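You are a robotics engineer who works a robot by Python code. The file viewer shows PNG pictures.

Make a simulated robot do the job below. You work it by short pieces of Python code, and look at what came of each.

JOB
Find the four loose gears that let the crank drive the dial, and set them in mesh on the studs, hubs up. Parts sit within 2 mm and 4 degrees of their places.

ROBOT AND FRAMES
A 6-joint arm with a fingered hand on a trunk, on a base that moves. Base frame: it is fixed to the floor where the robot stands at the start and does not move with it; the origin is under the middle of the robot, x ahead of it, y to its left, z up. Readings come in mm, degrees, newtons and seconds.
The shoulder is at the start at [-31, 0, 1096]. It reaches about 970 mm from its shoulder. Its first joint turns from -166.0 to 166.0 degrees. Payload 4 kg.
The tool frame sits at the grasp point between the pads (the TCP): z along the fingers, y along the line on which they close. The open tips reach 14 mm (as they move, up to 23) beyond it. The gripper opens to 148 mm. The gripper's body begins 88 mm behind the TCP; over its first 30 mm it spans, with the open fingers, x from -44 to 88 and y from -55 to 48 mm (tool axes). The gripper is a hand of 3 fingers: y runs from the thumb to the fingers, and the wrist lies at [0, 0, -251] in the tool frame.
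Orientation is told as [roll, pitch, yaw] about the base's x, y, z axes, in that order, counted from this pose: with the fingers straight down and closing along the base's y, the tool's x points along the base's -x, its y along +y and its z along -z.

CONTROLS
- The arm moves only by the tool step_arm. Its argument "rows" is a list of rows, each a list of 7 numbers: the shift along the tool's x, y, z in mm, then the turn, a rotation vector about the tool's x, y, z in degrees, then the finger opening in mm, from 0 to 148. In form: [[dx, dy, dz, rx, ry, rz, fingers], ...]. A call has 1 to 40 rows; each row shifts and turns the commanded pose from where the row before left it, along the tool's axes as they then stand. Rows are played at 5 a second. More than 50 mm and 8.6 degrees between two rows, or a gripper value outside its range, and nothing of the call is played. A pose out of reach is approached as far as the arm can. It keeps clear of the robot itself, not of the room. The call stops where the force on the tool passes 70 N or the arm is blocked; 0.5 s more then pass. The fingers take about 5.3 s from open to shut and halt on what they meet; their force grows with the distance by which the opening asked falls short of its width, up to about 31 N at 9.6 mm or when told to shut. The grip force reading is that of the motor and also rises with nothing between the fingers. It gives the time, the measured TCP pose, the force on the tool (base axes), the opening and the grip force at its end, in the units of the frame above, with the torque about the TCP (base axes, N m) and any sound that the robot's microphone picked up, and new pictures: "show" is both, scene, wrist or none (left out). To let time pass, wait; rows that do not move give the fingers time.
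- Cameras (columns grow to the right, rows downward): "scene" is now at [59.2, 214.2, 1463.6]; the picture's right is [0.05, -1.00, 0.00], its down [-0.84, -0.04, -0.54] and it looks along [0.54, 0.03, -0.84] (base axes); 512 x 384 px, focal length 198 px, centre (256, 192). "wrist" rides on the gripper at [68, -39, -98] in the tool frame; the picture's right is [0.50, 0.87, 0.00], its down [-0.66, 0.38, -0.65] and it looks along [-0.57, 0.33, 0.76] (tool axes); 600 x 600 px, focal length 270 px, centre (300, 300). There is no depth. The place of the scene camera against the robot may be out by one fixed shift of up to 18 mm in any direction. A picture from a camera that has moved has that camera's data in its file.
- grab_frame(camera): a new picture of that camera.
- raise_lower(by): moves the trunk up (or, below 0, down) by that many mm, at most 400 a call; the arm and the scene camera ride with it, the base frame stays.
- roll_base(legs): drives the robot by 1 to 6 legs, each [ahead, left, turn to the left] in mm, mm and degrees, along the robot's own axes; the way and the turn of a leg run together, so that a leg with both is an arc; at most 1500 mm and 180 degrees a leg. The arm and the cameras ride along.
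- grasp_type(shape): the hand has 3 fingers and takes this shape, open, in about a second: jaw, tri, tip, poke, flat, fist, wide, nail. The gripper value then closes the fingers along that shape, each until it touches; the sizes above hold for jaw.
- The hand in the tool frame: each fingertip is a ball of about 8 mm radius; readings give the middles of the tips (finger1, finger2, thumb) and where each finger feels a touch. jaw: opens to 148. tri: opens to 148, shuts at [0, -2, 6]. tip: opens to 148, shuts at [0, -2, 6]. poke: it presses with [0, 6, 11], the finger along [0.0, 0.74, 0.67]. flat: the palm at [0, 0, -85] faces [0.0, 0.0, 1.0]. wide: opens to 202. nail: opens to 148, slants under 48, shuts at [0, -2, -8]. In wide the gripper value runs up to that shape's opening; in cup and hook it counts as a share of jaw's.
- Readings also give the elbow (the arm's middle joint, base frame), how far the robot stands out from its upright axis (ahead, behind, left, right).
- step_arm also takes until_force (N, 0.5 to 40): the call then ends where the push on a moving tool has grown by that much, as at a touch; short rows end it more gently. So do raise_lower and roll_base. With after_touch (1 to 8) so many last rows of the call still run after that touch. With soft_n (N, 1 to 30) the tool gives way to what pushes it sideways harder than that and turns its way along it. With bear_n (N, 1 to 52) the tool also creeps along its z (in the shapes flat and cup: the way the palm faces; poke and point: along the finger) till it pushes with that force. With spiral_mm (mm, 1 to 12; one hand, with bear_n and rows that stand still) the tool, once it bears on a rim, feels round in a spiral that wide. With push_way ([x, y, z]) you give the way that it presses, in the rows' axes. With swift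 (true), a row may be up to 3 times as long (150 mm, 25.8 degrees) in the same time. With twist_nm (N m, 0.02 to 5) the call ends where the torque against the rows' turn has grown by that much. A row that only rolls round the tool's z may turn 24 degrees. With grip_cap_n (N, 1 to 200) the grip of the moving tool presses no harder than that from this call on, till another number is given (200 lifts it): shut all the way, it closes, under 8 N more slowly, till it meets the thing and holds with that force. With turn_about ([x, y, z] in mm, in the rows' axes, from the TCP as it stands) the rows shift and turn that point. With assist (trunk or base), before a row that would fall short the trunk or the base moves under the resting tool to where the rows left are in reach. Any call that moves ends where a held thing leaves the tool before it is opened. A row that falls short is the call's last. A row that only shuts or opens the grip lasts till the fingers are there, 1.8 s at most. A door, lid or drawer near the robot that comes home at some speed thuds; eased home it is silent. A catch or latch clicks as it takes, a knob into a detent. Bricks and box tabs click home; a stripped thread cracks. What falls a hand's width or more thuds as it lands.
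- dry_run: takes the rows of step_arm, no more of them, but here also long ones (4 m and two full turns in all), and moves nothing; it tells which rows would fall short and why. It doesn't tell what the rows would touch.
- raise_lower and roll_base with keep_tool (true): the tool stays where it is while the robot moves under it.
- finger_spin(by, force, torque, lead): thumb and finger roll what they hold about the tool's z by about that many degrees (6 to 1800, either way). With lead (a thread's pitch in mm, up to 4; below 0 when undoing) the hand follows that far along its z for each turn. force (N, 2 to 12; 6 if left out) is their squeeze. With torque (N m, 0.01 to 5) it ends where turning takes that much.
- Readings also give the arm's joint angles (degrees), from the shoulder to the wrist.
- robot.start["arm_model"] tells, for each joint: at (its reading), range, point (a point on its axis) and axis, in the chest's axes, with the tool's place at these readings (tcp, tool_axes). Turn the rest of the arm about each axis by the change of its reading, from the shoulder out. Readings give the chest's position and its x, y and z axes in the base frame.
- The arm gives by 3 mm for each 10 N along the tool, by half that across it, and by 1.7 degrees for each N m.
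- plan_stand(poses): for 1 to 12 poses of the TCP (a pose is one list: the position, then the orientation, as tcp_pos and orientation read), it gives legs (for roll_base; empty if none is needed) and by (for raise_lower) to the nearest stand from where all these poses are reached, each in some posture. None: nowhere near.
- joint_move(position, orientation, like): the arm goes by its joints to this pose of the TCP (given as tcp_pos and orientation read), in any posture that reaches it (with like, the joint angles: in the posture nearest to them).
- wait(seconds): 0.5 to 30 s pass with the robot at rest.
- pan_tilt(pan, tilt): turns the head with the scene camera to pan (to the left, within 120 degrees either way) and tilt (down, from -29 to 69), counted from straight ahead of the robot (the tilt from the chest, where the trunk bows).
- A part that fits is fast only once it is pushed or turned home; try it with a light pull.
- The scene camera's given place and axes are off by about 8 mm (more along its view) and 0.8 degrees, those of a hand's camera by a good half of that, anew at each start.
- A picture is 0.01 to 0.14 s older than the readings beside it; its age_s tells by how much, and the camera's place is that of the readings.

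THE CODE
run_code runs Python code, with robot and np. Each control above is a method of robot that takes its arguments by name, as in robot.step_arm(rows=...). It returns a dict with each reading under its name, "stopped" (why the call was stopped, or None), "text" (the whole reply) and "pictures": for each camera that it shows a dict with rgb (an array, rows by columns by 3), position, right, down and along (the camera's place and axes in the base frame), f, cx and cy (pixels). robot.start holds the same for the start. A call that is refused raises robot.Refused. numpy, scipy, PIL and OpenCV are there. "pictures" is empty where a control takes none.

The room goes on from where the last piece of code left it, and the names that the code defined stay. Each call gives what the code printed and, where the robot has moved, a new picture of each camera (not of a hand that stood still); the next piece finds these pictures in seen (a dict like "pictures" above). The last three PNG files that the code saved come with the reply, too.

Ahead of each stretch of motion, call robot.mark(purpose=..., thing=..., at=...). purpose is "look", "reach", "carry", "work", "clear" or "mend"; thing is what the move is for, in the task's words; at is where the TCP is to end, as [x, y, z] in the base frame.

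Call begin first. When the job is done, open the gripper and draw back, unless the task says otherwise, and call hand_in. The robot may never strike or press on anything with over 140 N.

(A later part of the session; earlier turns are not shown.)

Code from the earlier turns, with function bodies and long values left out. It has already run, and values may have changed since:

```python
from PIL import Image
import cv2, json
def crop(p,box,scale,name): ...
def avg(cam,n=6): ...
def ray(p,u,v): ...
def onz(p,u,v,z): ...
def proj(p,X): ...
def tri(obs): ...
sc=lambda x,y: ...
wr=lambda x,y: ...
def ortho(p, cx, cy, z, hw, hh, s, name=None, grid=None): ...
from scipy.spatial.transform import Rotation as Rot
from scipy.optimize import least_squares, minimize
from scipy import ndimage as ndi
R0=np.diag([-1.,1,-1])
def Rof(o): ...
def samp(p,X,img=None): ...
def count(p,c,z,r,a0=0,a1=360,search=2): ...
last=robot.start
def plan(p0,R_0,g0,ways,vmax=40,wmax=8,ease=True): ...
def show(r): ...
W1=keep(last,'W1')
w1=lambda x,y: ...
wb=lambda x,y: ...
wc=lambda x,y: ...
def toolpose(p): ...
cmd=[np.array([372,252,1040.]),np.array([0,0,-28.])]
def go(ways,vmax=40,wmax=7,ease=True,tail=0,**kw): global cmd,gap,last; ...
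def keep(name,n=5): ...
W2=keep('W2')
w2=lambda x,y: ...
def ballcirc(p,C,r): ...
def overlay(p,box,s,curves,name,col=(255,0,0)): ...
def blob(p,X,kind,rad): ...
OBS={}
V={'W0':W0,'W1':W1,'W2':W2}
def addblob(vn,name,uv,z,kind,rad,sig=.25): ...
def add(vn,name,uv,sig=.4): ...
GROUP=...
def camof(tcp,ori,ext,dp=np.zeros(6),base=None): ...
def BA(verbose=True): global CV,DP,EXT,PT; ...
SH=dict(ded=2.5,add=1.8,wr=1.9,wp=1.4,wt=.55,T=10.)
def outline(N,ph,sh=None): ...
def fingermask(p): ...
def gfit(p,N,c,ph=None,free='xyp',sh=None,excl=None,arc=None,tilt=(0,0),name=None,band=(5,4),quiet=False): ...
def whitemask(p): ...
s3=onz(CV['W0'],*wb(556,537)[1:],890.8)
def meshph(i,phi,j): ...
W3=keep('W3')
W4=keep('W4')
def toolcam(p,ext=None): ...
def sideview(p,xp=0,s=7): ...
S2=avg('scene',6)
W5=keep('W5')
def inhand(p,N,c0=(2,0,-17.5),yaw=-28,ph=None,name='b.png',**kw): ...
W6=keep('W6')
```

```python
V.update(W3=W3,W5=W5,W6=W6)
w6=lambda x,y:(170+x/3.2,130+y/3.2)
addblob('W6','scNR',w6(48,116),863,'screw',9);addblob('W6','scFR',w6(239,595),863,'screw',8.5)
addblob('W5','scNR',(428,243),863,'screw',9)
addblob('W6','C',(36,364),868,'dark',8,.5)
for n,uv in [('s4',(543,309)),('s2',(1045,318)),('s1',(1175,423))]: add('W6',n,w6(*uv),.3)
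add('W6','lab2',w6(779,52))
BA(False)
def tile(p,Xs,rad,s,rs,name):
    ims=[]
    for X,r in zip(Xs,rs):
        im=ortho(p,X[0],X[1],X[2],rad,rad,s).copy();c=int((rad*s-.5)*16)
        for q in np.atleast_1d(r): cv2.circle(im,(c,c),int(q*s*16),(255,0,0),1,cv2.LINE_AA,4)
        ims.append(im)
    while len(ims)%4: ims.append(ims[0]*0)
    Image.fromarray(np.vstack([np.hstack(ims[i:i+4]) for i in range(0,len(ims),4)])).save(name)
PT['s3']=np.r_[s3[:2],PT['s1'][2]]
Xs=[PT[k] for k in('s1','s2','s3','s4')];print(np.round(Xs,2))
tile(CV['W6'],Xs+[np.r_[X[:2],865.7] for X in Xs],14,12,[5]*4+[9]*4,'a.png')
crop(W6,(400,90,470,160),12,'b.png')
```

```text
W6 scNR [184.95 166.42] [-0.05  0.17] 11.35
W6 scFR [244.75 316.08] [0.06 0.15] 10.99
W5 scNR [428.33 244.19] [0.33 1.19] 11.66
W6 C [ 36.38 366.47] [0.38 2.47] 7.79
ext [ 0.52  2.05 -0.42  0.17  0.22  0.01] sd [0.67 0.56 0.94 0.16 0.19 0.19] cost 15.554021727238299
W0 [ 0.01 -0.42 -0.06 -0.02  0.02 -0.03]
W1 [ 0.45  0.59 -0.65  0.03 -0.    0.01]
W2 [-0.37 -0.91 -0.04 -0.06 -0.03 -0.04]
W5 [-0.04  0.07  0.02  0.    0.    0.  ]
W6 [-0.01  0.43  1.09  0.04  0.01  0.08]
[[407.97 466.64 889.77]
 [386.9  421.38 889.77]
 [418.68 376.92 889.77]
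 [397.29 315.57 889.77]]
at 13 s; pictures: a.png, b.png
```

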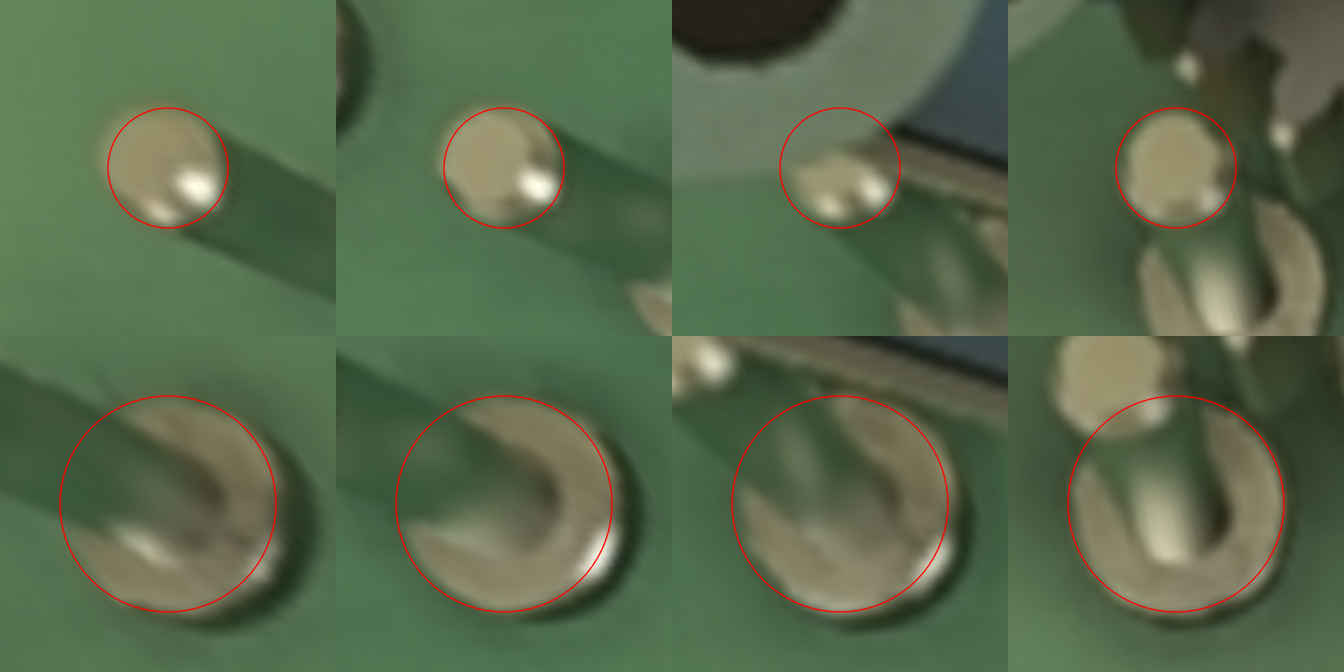

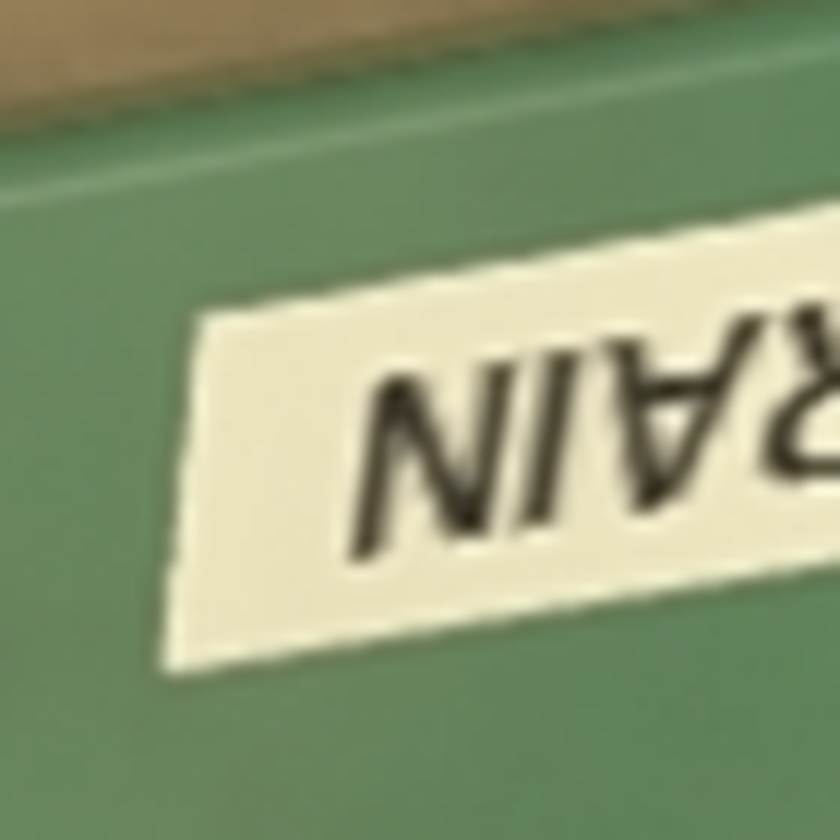

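```python
add('W6','lab2',(400+160/12,90+677/12),.3);add('W6','lab1',(400+197/12,90+313/12),.3);del OBS['W5','scNR']
add('W6','s3',proj(CV['W6'],[418.55,376.6,889.77]),.5)
BA(False);print({k:PT[k].round(2) for k in PT})
go([((395.9,315.1,940),-23,13),((395.9,315.1,924),-23,13)],vmax=12)
W7=keep('W7')
from functools import lru_cache
def handmask(p):
    m=np.zeros((600,600),np.uint8)
    for P in [[(283,262),(276,250),(258,244),(246,250),(228,251),(220,259),(172,264),(140,258),(120,272),(120,294),(98,310),(58,465),(0,540),(0,600),(600,600),(600,560),(508,460),(470,330),(456,294),(448,268),(420,260),(376,247),(366,238),(342,244),(318,246),(304,258),(305,275),(318,286),(350,288),(395,316),(399,455),(318,452),(314,292),(276,292),(274,452),(176,470),(182,322),(226,310),(240,308),(255,292),(274,286)]]:
        cv2.fillPoly(m,[np.array(P,np.int32)],1)
    return ndi.binary_dilation(m>0,iterations=2)
def locate(p,refs=('W6','W1'),feats=None,extra=(),quiet=False):
    """refine the pose of a new view by matching flat patches of the board against calibrated views"""
    L=lambda f:(PT['lab1']+PT['lab2'])/2*(1-f)+(PT['lab3']+PT['lab4'])/2*f
    F={**{'L%d'%i:(L(f),12) for i,f in enumerate((.04,.22,.4,.58,.76,.95))},**{k:(PT[k],8) for k in GROUP['sc']}}
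    for k in feats or (): F[k]=(PT[k]+[0,0,.4],6.5)
    dp=np.zeros(6);hm=handmask(p)|fingermask(p)
    def vis(c,X,r,m):
        uv=proj(c,X+np.array([[a,b,0] for a in(-r,0,r) for b in(-r,0,r)])*.8)
        return uv.min()>1 and uv.max()<598 and not m[uv[:,1].astype(int),uv[:,0].astype(int)].any()
    for it in range(2):
        c=camof(p['tcp'],p['ori'],EXT,dp,p);ob=list(extra)
        for k,(X,r) in F.items():
            if not vis(c,X,r,hm): continue
            for rf in refs:
                if not vis(CV[rf],X,r,fingermask(CV[rf])): continue
                s=5;T=ortho(CV[rf],*X,r,r,s).astype(np.float32);I=ortho(c,*X,r+3,r+3,s).astype(np.float32)
                m=cv2.matchTemplate(I,T,cv2.TM_CCOEFF_NORMED);i,j=np.unravel_index(m.argmax(),m.shape)
                if m.max()>.75 and 0<i<m.shape[0]-1 and 0<j<m.shape[1]-1:
                    sub=lambda a,b,c:.5*(a-c)/(a-2*b+c)
                    ob.append((k,X,proj(c,X+[3-(i+sub(*m[i-1:i+2,j]))/s,3-(j+sub(*m[i,j-1:j+2]))/s,0])));break
        f=lambda d:np.concatenate([(proj(camof(p['tcp'],p['ori'],EXT,d),X)-uv)/.3 for k,X,uv in ob]+[d/[.8,.8,.8,.07,.07,.07]])
        o=least_squares(f,dp,loss='soft_l1');dp=o.x
    c=camof(p['tcp'],p['ori'],EXT,dp,p);c['true']=p['tcp']+dp[:3];c['yaw']=p['ori'][2]+dp[5]
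    if not quiet: print('true tcp',c['true'].round(2),'yaw %.2f'%c['yaw'],'cmd',cmd[0],{k:(proj(c,X)-uv).round(1).tolist() for k,X,uv in ob})
    return c
c7=locate(W7,feats=['s1','s2'])
for p in (W4,W6,W7): g=inhand(p,25,excl=handmask(p))
g=gfit(c7,25,c7['true']+[2.3,.3,-17.5],9,excl=handmask(W7));print(blob(c7,g['c']+[0,0,11],'dark',8))
tile(c7,[PT[k] for k in('s1','s2','s3')]+[np.r_[PT[k][:2],865.4] for k in('s1','s2','s3','s4')],14,12,[5]*3+[9]*4,'a.png')
crop(W7,(170,150,430,360),4.5,'c.png')
```

```text
ext [ 0.53  2.03 -0.4   0.16  0.22  0.03] sd [0.68 0.59 0.94 0.17 0.2  0.21] cost 15.732858247141468
W0 [ 0.03 -0.42 -0.08 -0.02  0.02 -0.03]
W1 [ 0.42  0.64 -0.64  0.03 -0.    0.01]
W2 [-0.41 -0.76 -0.01 -0.06 -0.03 -0.04]
W6 [-0.04  0.49  1.16  0.04  0.01  0.08]
{'A': array([440.15,  27.62, 867.74]), 'B': array([382.82, 129.71, 867.74]), 'C': array([621.61,   2.25, 867.74]), 'D': array([603.41, 114.83, 867.74]), 'dial': array([425.32, 268.06, 894.29]), 'lab1': array([334.05, 352.91, 861.72]), 'lab2': array([349.92, 357.41, 861.72]), 'lab3': array([299.59, 478.76, 861.72]), 'lab4': array([315.01, 482.97, 861.72]), 's1': array([407.98, 466.66, 889.92]), 's2': array([386.9 , 421.41, 889.92]), 's3': array([418.52, 376.63, 889.92]), 's4': array([397.25, 315.62, 889.92]), 'scFL': array([427.49, 565.83, 862.98]), 'scFR': array([515.16, 246.73, 862.98]), 'scNL': array([290.9 , 528.6 , 862.98]), 'scNR': array([378.87, 209.12, 862.98])}
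t: 14.5
tcp_pos: [397.2, 314.0, 924.1]
orientation: [0.0, 0.0, -23.1]
contact_force: [0.3, 0.6, -1.1]
ft_torque: [0.03, 0.0, 0.0]
finger_gap: 24.5
grip_force: 31.1
shape: jaw
fingertips: [[12.7, 7.2, 3.1], [-11.8, 6.7, 3.4], [0.0, -15.1, 4.2]]
touch: [[8.4, 5.5, 3.5], [-7.6, 5.0, 3.3], [0.4, -11.4, 3.8]]
W7 tool from cam [393.89 313.29 923.51] [ -0.06  -0.05 -22.97]
true tcp [395.12 314.44 923.31] yaw -23.03 cmd [395.9 315.1 924. ] {'L0': [0.1, -0.0], 'L1': [0.1, -0.0], 'L2': [0.1, -0.0], 'L3': [0.0, -0.0], 'scNR': [0.1, -0.0], 'scFR': [-0.1, 0.1], 's1': [-0.1, 0.1], 's2': [-0.2, 0.1]}
N 25 c [  2.02   0.23 -17.5 ] ph 4.96 cost 9.70 {}
N 25 c [  2.     0.23 -17.43] ph 4.96 cost 9.70 {}
N 25 c [  1.98   0.23 -16.55] ph 4.89 cost 9.23 {'a': 0.11, 'b': -2.99}
bore (array([ 2.36210493,  0.10107052, -6.43197131]), np.float64(10.196468338340518))
N 25 c [  2.13  -0.14 -17.5 ] ph 4.22 cost 12.20 {}
N 25 c [  2.13  -0.14 -17.49] ph 4.22 cost 11.82 {}
N 25 c [  1.88  -0.13 -16.65] ph 4.00 cost 11.46 {'a': -0.48, 'b': -1.33}
bore (array([ 2.63564772, -0.10055009, -6.49283364]), np.float64(10.3657841456841))
N 25 c [  1.9   -0.39 -17.5 ] ph 4.13 cost 10.49 {}
N 25 c [  1.17  -0.41 -16.21] ph 4.14 cost 10.35 {}
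N 25 c [  1.    -0.35 -15.81] ph 4.22 cost 10.07 {'a': -0.25, 'b': -0.51}
bore (array([ 1.49817991, -0.12960744, -5.20605779]), np.float64(9.912531613637299))
N 25 c [397.02 314.59 905.81] ph 9.99 cost 10.67 {}
(array([397.57998542, 314.52838522, 916.81070716]), np.float64(10.042138757087665))
at 15 s; pictures: scene, wrist, b.png, a.png, c.png
```

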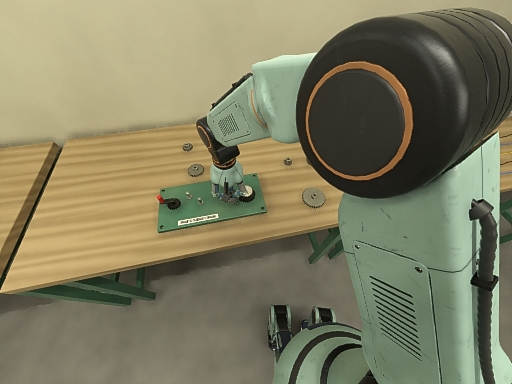

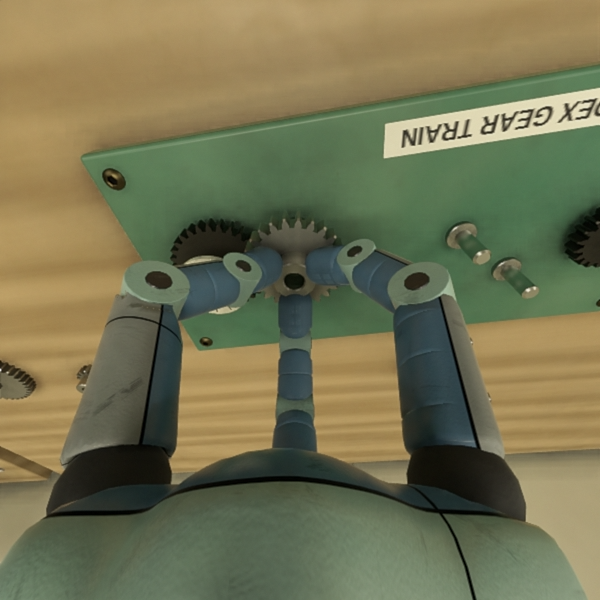

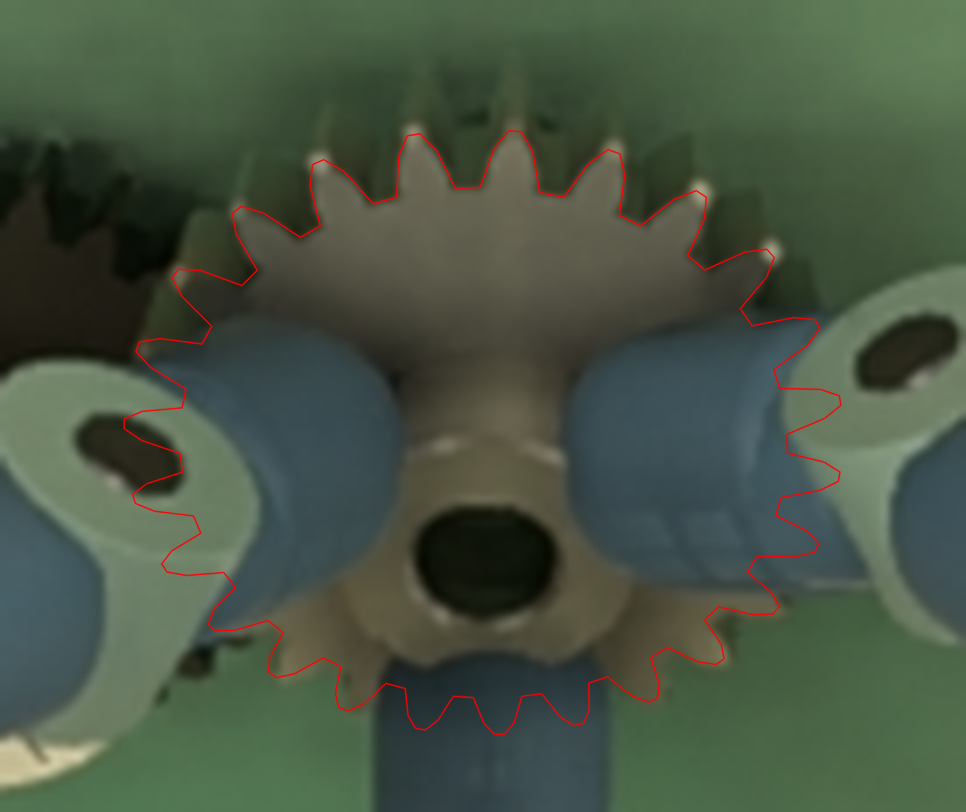

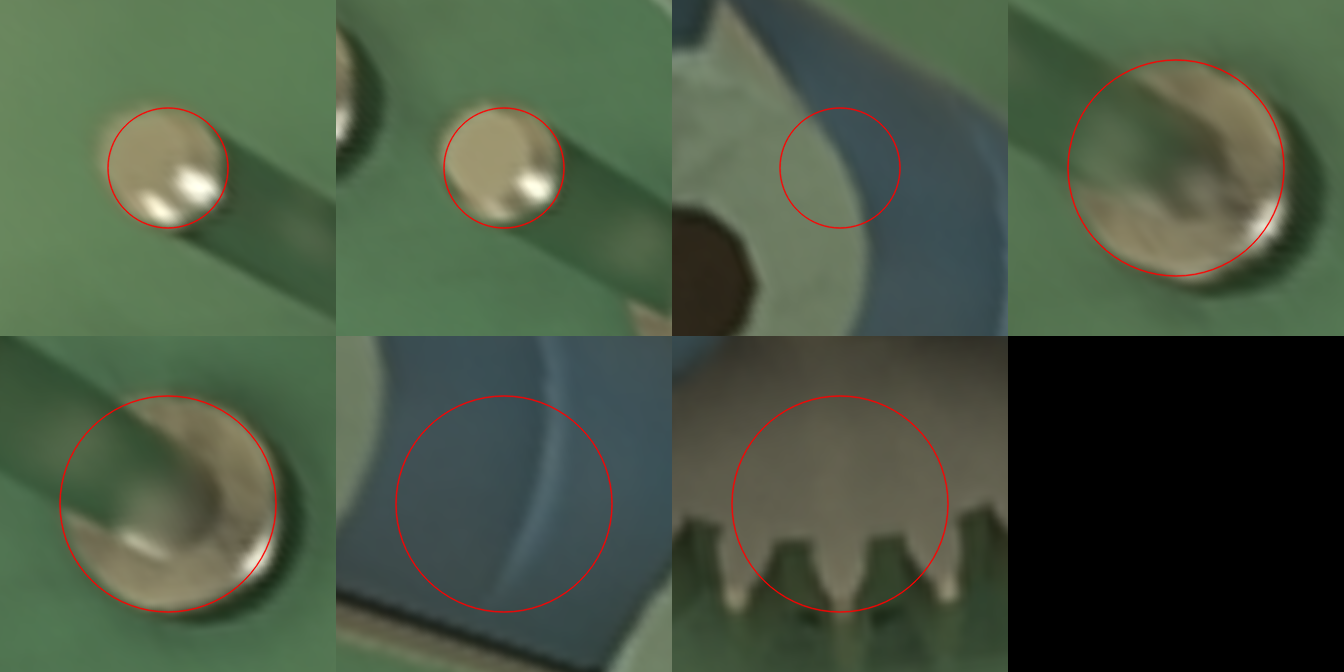

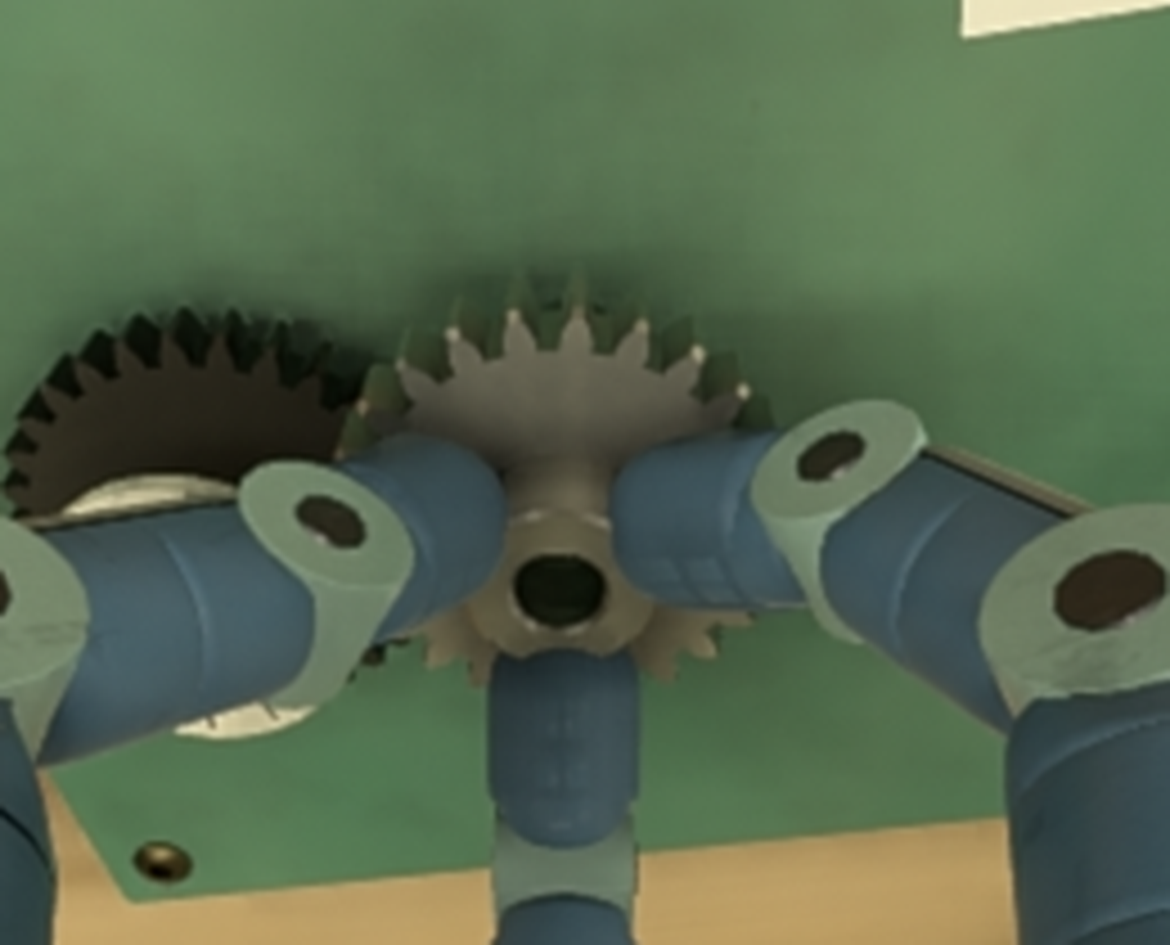

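```python
def sdf(N,sh,x,y):
    r=np.hypot(x,y);per=2*np.pi/N;a=np.abs((np.arctan2(y,x)+per/2)%per-per/2);px,py=r*np.cos(a),r*np.sin(a)
    prof=[(N+sh['add'],0),(N+sh['add'],sh['wt']),(N,sh['wp']),(N-sh['ded'],min(sh['wr'],(N-sh['ded'])*per/2*.8)),(N-sh['ded'],(N-sh['ded'])*per/2)]
    Q=np.array([[q*np.cos(w/q),q*np.sin(w/q)] for q,w in prof]);d=np.full(r.shape,1e9)
    for A,B in zip(Q[:-1],Q[1:]):
        e=B-A;t=np.clip(((px-A[0])*e[0]+(py-A[1])*e[1])/(e@e),0,1);d=np.minimum(d,np.hypot(px-A[0]-t*e[0],py-A[1]-t*e[1]))
    return np.where(r<np.interp(a,[w/q for q,w in prof],[q for q,w in prof]),-d,d)
from scipy.special import ndtr
def gfit(p,N,c,ph=None,free='xyp',sh=None,excl=None,arc=None,tilt=(0,0),name=None,band=(5,4),quiet=False):
    sh=dict(sh or SH);c=np.array(c,float)
    t=np.linspace(0,2*np.pi,60);uv=proj(p,c+np.stack([np.cos(t),np.sin(t),0*t],1)*(N+9))
    x0,y0=np.maximum(np.floor(uv.min(0)).astype(int)-2,0);x1,y1=np.minimum(np.ceil(uv.max(0)).astype(int)+2,p['rgb'].shape[1::-1])
    I=p['rgb'][y0:y1,x0:x1].astype(float);vv,uu=np.mgrid[y0:y1,x0:x1]+.5
    d=p['along']+((uu-p['cx'])/p['f'])[...,None]*p['right']+((vv-p['cy'])/p['f'])[...,None]*p['down']
    X=p['position']+d*((c[2]-p['position'][2])/d[...,2])[...,None];rr=np.hypot(X[...,0]-c[0],X[...,1]-c[1]);an=np.arctan2(X[...,1]-c[1],X[...,0]-c[0])
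    M=(rr>N-band[0])&(rr<N+band[1])&~fingermask(p)[y0:y1,x0:x1]
    if excl is not None: M&=~excl[y0:y1,x0:x1]
    if arc is not None:
        A=np.zeros_like(M)
        for a0,a1 in arc: A|=((np.degrees(an)-a0)%360)<(a1-a0)
        M&=A
    K=16;da=np.abs((an[M][:,None]-np.arange(K)*2*np.pi/K+np.pi)%(2*np.pi)-np.pi);B=np.clip(1-da/(2*np.pi/K),0,1);Y=I[M];D=d[M]
    sig=.6*((c-p['position'])@p['along'])/p['f']
    base=dict(x=c[0],y=c[1],z=c[2],p=ph or 0,a=tilt[0],b=tilt[1],**sh);keys=list(free)
    def resid(q):
        Rt=Rot.from_rotvec([q['a'],q['b'],0],degrees=True).as_matrix()@Rot.from_euler('z',q['p'],degrees=True).as_matrix()
        o=(p['position']-[q['x'],q['y'],q['z']])@Rt;E=D@Rt;hs=-q['T']*np.linspace(0,1,9)[:,None];tt=(hs-o[2])/E[:,2]
        s=sdf(N,q,o[0]+tt*E[:,0],o[1]+tt*E[:,1]);top=ndtr(-s[0]/sig);al=ndtr(-s.min(0)/sig)
        A=np.hstack([B*top[:,None],B*(al-top)[:,None],B*(1-al)[:,None]]);m=Y.mean(0)
        w=np.linalg.solve(A.T@A+3e-2*np.eye(3*K),A.T@(Y-m));return (A@w+m-Y).ravel()
    if ph is None: base['p']=min(np.arange(0,1,1/12)*360/N,key=lambda a:np.abs(resid({**base,'p':a})).mean())
    f=lambda x:resid({**base,**{k:base[k]+(v-10) for k,v in zip(keys,x)}})
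    o=least_squares(f,np.full(len(keys),10.),diff_step=2e-3,loss='soft_l1',f_scale=6,max_nfev=40)
    base={**base,**{k:base[k]+v-10 for k,v in zip(keys,o.x)}}
    cc=np.array([base[k] for k in'xyz']);P=outline(N,base['p'],base)@Rot.from_rotvec([base['a'],base['b'],0],degrees=True).as_matrix().T+cc
    base.update(c=cc,cost=np.abs(o.fun).mean(),N=N,P=P);base['p']%=360/N
    if name: overlay(p,(x0,y0,x1,y1),int(1000/max(x1-x0,y1-y0)),[proj(p,P)],name)
    if not quiet: print('N',N,'c',cc.round(2),'ph %.2f cost %.2f'%(base['p'],base['cost']),{k:round(float(base[k]),2) for k in keys if k not in('x','y','z','p')})
    return base
g=gfit(CV['W2'],25,[382.8,129.7,857],12.2,free=['x','y','p','ded','add','wr','wp','wt','T'],band=(5,6))
SH.update({k:g[k] for k in SH});SH['T']=10
g=gfit(CV['W2'],25,g['c'],12.2,free='xyzpab');print(blob(CV['W2'],g['c']+[0,0,11],'dark',8))
print('W3');g=inhand(W3,25,(0,-.5,-17),ph=12.3,arc=[(130,230),(-60,60)])
for p in (W4,W5,W6,W7): print(p['name']);g=inhand(p,25,ph=4.3,excl=handmask(p))
for c in (CV['W6'],c7): g=gfit(c,30,[425.4,268.1,875],10,excl=handmask(c)|whitemask(c),arc=[(175,260)],name='a.png')
```

```text
N 25 c [382.71 129.69 857.  ] ph 12.21 cost 5.58 {'ded': 2.51, 'add': 1.6, 'wr': 1.99, 'wp': 1.32, 'wt': 0.05, 'T': 9.96}
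N 25 c [382.82 129.67 856.76] ph 12.13 cost 4.80 {'a': -0.16, 'b': 0.17}
(array([382.87883694, 129.707427  , 867.75929197]), np.float64(9.985518106091062))
W3
N 25 c [ -0.28  -0.85 -17.  ] ph 12.32 cost 5.78 {}
N 25 c [  0.46  -0.82 -18.42] ph 12.37 cost 5.46 {}
N 25 c [  0.43  -0.83 -18.35] ph 12.35 cost 5.42 {'a': -0.03, 'b': -0.05}
bore (array([ 0.4987461 , -0.72271983, -7.4151219 ]), np.float64(9.832935875328712))
W4
N 25 c [  2.08  -0.04 -17.5 ] ph 4.32 cost 6.54 {}
N 25 c [  2.08  -0.04 -17.5 ] ph 4.32 cost 6.54 {}
N 25 c [  2.29   0.02 -17.07] ph 4.48 cost 6.26 {'a': 0.16, 'b': -2.67}
bore (array([ 2.41027336,  0.09724904, -6.5       ]), np.float64(10.197443843565265))
W5
N 25 c [  2.27   0.12 -17.5 ] ph 4.74 cost 5.99 {}
N 25 c [  2.05   0.13 -17.13] ph 4.78 cost 5.96 {}
N 25 c [  2.47   0.04 -17.39] ph 4.59 cost 5.53 {'a': 0.31, 'b': -2.18}
bore (array([ 2.08817227,  0.05217671, -6.13323212]), np.float64(10.298391874601673))
W6
N 25 c [  2.27  -0.1  -17.5 ] ph 4.01 cost 8.05 {}
N 25 c [  1.74   0.03 -16.37] ph 4.33 cost 7.52 {}
N 25 c [  1.77  -0.09 -15.91] ph 4.15 cost 7.26 {'a': 0.78, 'b': -1.88}
bore (array([ 1.7935961 , -0.10970503, -5.36825294]), np.float64(10.252894221252694))
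W7
N 25 c [  2.13  -0.23 -17.5 ] ph 4.53 cost 6.53 {}
N 25 c [  1.44  -0.28 -16.22] ph 4.38 cost 6.47 {}
N 25 c [  1.55  -0.25 -16.01] ph 4.46 cost 6.34 {'a': -0.02, 'b': -1.22}
bore (array([ 1.51165685, -0.12809381, -5.22446549]), np.float64(9.91052441879772))
N 30 c [425.34 267.55 875.  ] ph 9.72 cost 3.27 {}
N 30 c [425.33 267.24 875.  ] ph 9.30 cost 3.51 {}
at 15 s; pictures: b.png, a.png
```

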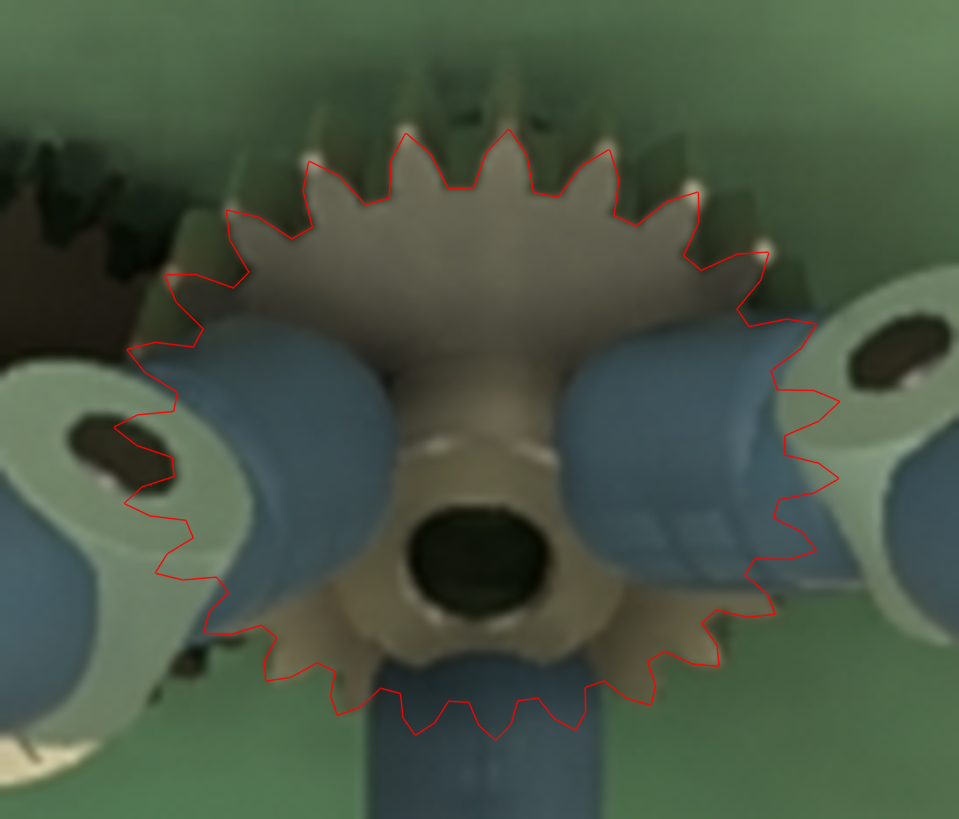

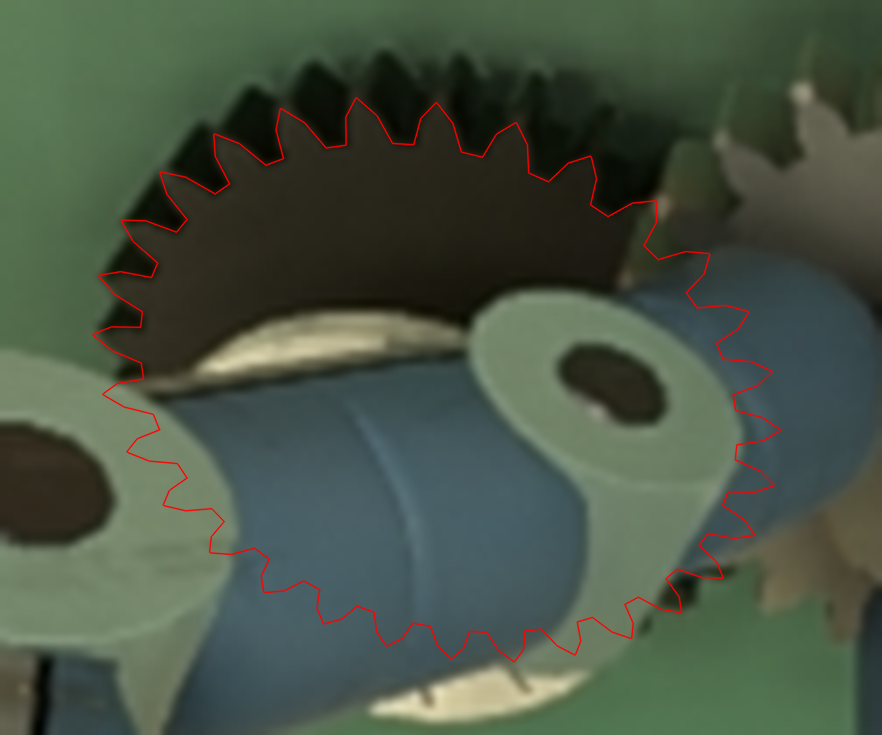

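```python
o=[0,1.2,-23.2]
go([((396.1,316.25,921),o,13),((396.1,316.25,891.5),o,13)],vmax=1.6,ease=False,until_force=5)
W8=keep('W8');c8=locate(W8,feats=['s1','s2'])
g=gfit(c8,25,c8['true']+[2,0,-17],9.2,excl=handmask(W8),free='xyzp',arc=[(130,235),(-40,60)]);print(blob(c8,g['c']+[0,0,11],'dark',8))
crop(W8,(170,150,430,360),4.5,'c.png')
```

```text
t: 19.5
tcp_pos: [396.2, 314.8, 893.9]
orientation: [0.1, 0.9, -23.1]
contact_force: [-0.3, -0.4, 1.3]
ft_torque: [-0.03, -0.03, 0.0]
finger_gap: 24.1
grip_force: 30.6
shape: jaw
fingertips: [[12.7, 7.2, 3.1], [-11.8, 6.7, 3.4], [0.0, -15.1, 4.2]]
touch: [[9.2, 5.0, 2.7], [-8.1, 5.0, 3.0], [0.2, -10.5, 4.2]]
stopped in row 21: the force on the tool changed by as much as was asked; the commanded pose now lies on the row's line, as far along as the tool got
W8 tool from cam [395.12 316.25 894.79] [-1.000e-02  9.500e-01 -2.298e+01]
true tcp [395.03 315.82 892.93] yaw -23.02 cmd [396.1  316.25 891.5 ] {'L0': [0.0, -0.0], 'L1': [-0.0, -0.1], 'L2': [-0.1, -0.1], 'scNR': [0.2, -0.1], 'scFR': [-0.1, 0.3], 's1': [-0.0, 0.1], 's2': [-0.0, 0.1]}
N 25 c [396.65 315.56 876.67] ph 8.83 cost 6.31 {}
(array([394.31808487, 315.31882332, 887.67142154]), np.float64(5.841133530858977))
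at 19 s; pictures: scene, wrist, c.png
```

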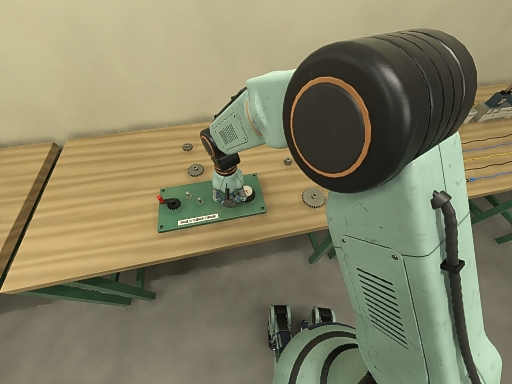

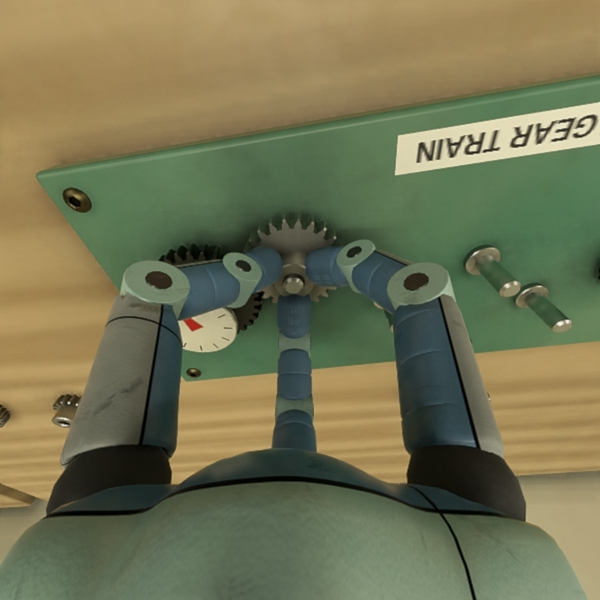

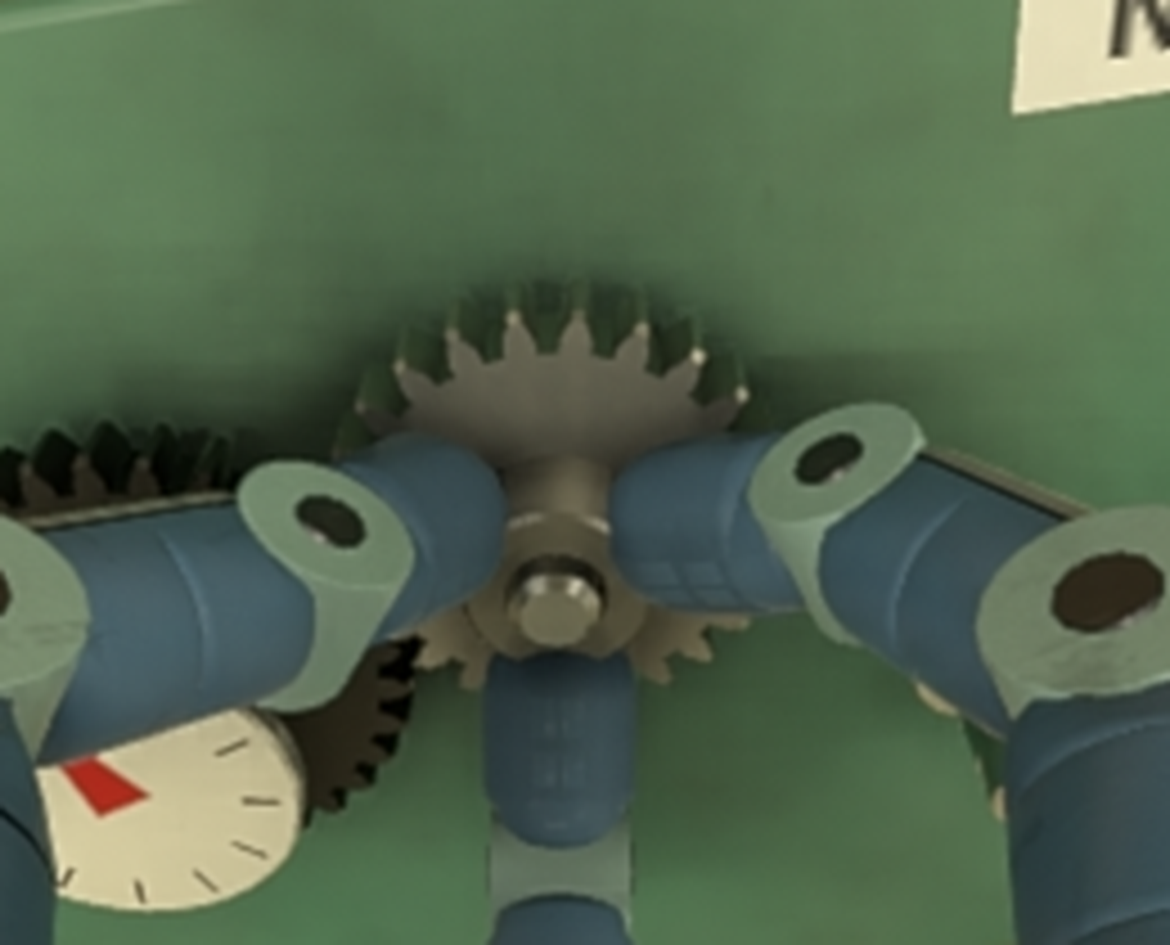

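```python
cmd[0][2]=892.8
robot.mark(purpose='clear',thing='gear with 25 teeth',at=[396,314,930])
go([((396.1,316.25,893.5),o,24),((396.1,316.25,895),o,34)],vmax=.8,ease=False,tail=1)
go([((396.1,316.25,915),[0,.5,-23],34),((398,305,938),-23,34)],vmax=16)
W9=keep('W9');c9=locate(W9,feats=['s1','s2'])
crop(W9,(150,130,450,360),4,'c.png')
g=gfit(c9,25,[397.25,315.6,875.5],9,excl=handmask(W9),free='xyzp',name='a.png',arc=[(60,280)])
g=gfit(c9,30,[425.4,268.1,875.5],10,excl=handmask(c9)|whitemask(c9),arc=[(140,260)],name='b.png')
```

```text
t: 21.2
tcp_pos: [395.7, 316.3, 896.3]
orientation: [0.1, 0.9, -23.1]
contact_force: [-0.1, -0.6, 0.8]
ft_torque: [-0.04, 0.0, -0.01]
finger_gap: 32.8
grip_force: 0.0
shape: jaw
fingertips: [[20.8, 11.3, 5.4], [-20.7, 11.6, 6.8], [0.5, -24.2, 6.3]]
touch: [-, [-20.0, 11.1, 14.5], [-3.1, -26.0, 15.0]]
t: 22.7
tcp_pos: [397.5, 306.9, 936.8]
orientation: [0.0, 0.2, -23.0]
contact_force: [-0.3, -0.5, 0.1]
ft_torque: [-0.01, 0.02, -0.05]
finger_gap: 34.9
grip_force: 0.1
shape: jaw
fingertips: [[22.0, 13.0, 5.2], [-20.7, 11.6, 6.8], [-0.5, -25.3, 6.0]]
W9 tool from cam [396.91 306.99 937.84] [ -0.03   0.2  -22.91]
true tcp [397.07 306.51 937.26] yaw -23.00 cmd [398. 305. 938.] {'L0': [0.1, -0.0], 'L1': [0.1, 0.0], 'L2': [0.1, -0.0], 'L3': [-0.0, -0.0], 'scNR': [0.0, -0.0], 'scFR': [-0.1, 0.0], 's1': [-0.1, -0.0], 's2': [-0.2, 0.1]}
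N 25 c [396.41 315.57 877.17] ph 9.00 cost 4.35 {}
N 30 c [425.09 267.48 875.5 ] ph 9.41 cost 2.86 {}
at 23 s; pictures: scene, wrist, c.png, a.png, b.png
```

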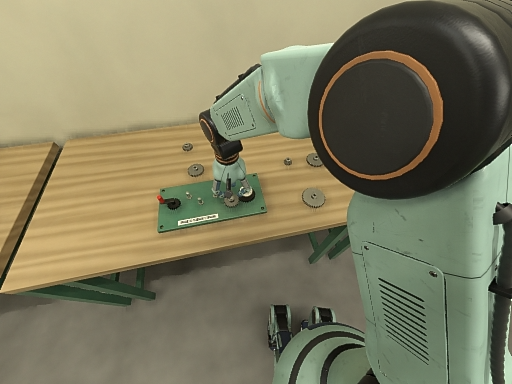

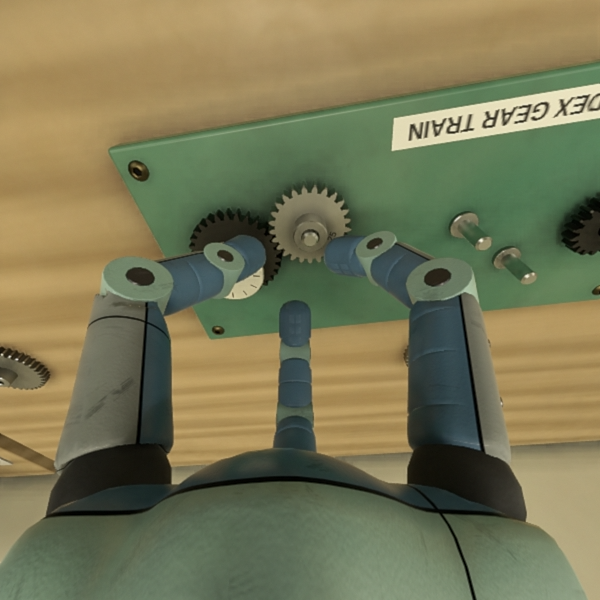

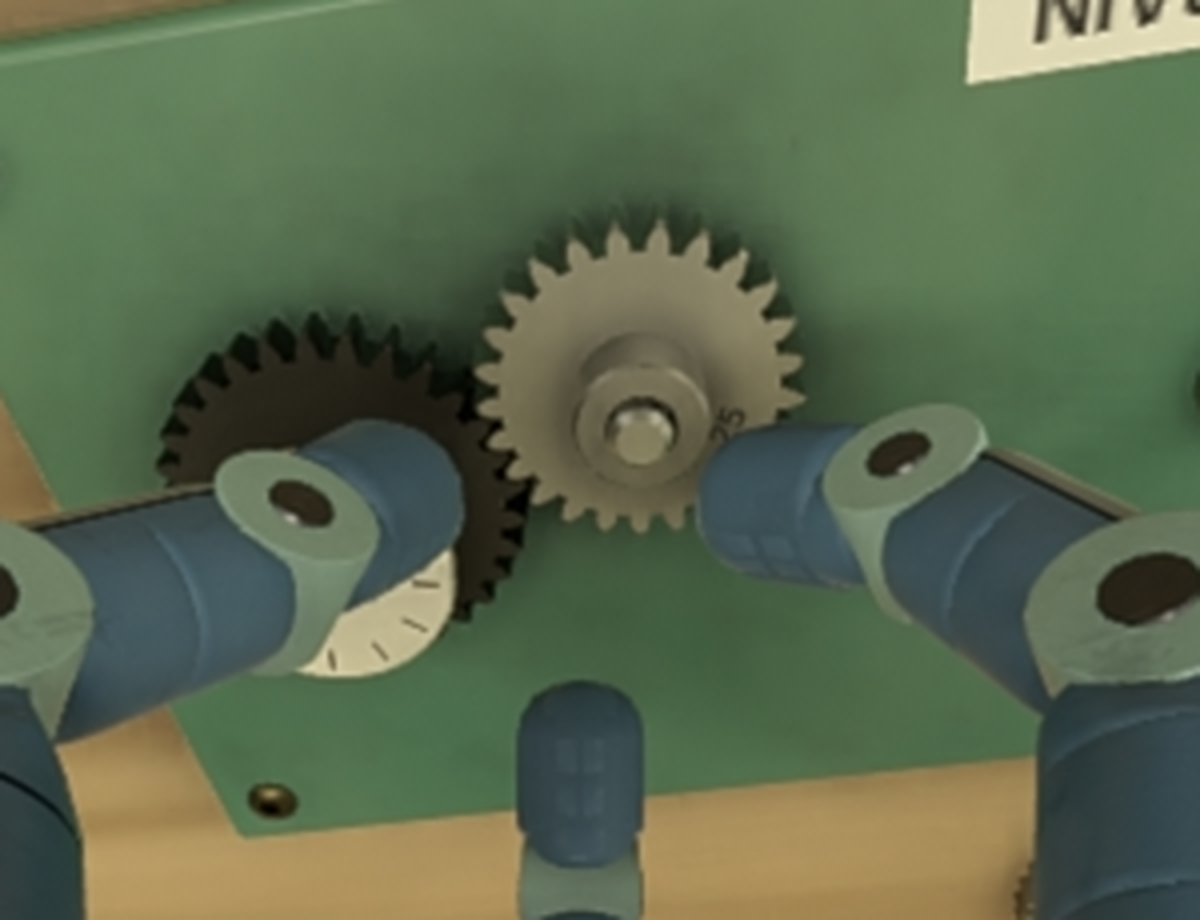

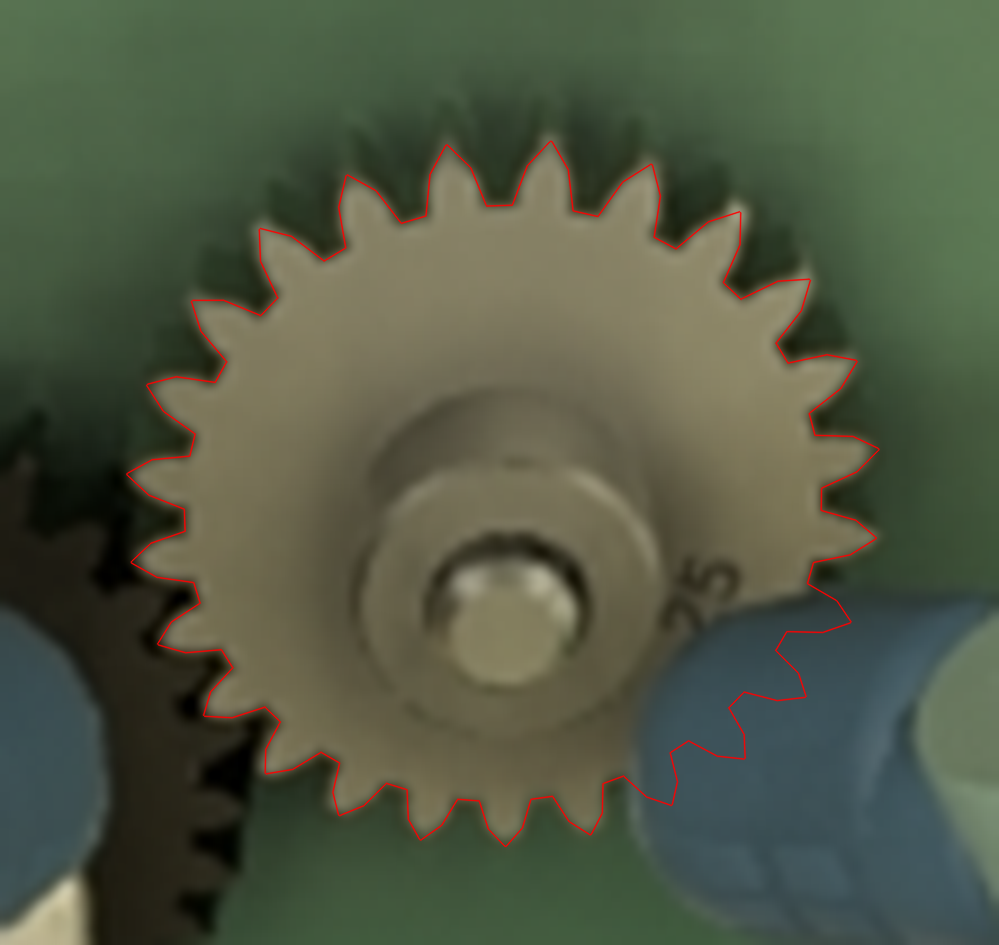

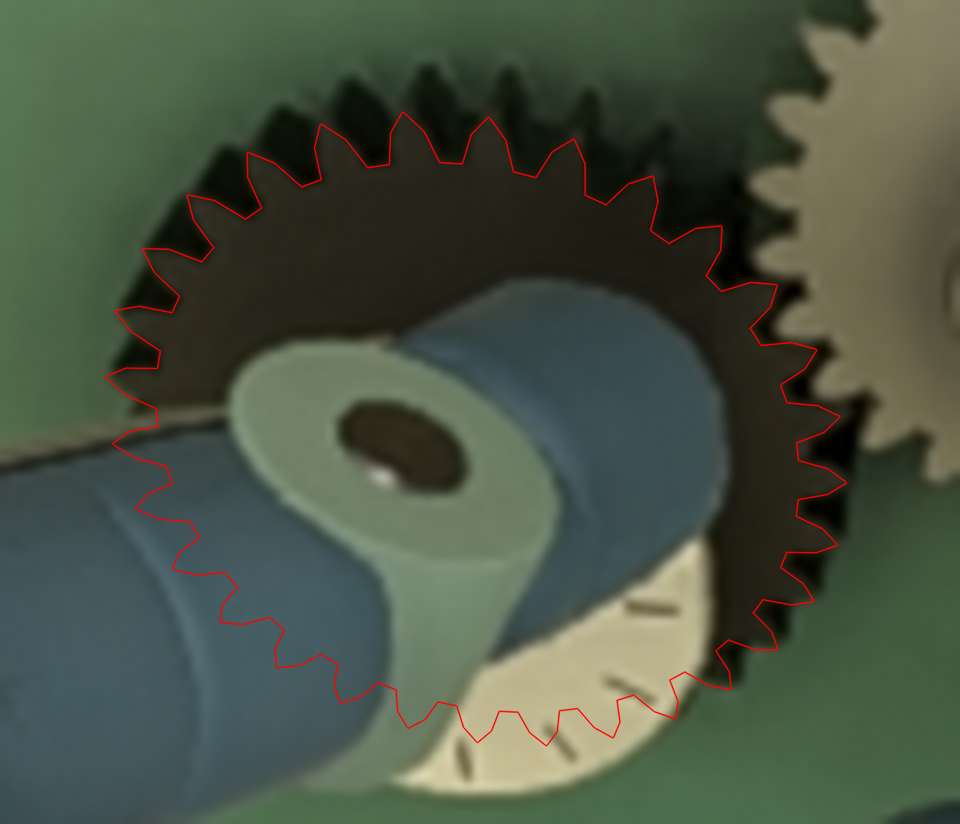

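```python
robot.mark(purpose='reach',thing='loose gear with 40 teeth',at=[437.5,27.5,875])
go([((410,220,945),-23,34),((437.5,27.3,925),-23,34),((437.5,27.3,898),-23,34)],vmax=30)
def nomcam(p):
    t=(p['tcp']+np.array(last['tcp_pos'])+cmd[0]*2)/4
    c=camof(t,p['ori'],EXT,base=p);c['true']=t;return c
W10=keep('W10');c=nomcam(W10);print(c['true'])
g=gfit(c,40,[439.8,28,857],0.6,excl=handmask(W10),free='xyzp',name='a.png',arc=[(125,245),(-50,65)]);print(g['c']-c['true'],blob(c,g['c']+[0,0,11],'dark',8))
crop(W10,(150,130,450,360),4,'c.png')
```

```text
t: 25.8
tcp_pos: [437.0, 27.4, 897.1]
orientation: [0.0, 0.3, -23.0]
contact_force: [-0.1, 0.2, 0.2]
ft_torque: [-0.02, 0.03, -0.02]
finger_gap: 34.9
grip_force: 0.0
shape: jaw
fingertips: [[22.0, 13.0, 5.2], [-20.7, 11.6, 6.8], [-0.5, -25.3, 6.0]]
W10 tool from cam [436.54  26.89 896.32] [ -0.     0.33 -23.01]
[437.13475881  27.22327317 897.35381376]
N 40 c [440.42  28.16 856.39] ph 0.66 cost 5.51 {}
[  3.2850563    0.9366842  -40.96222036] (array([440.64139043,  28.29948227, 867.3915934 ]), np.float64(10.071811249879378))
at 26 s; pictures: scene, wrist, a.png, c.png
```

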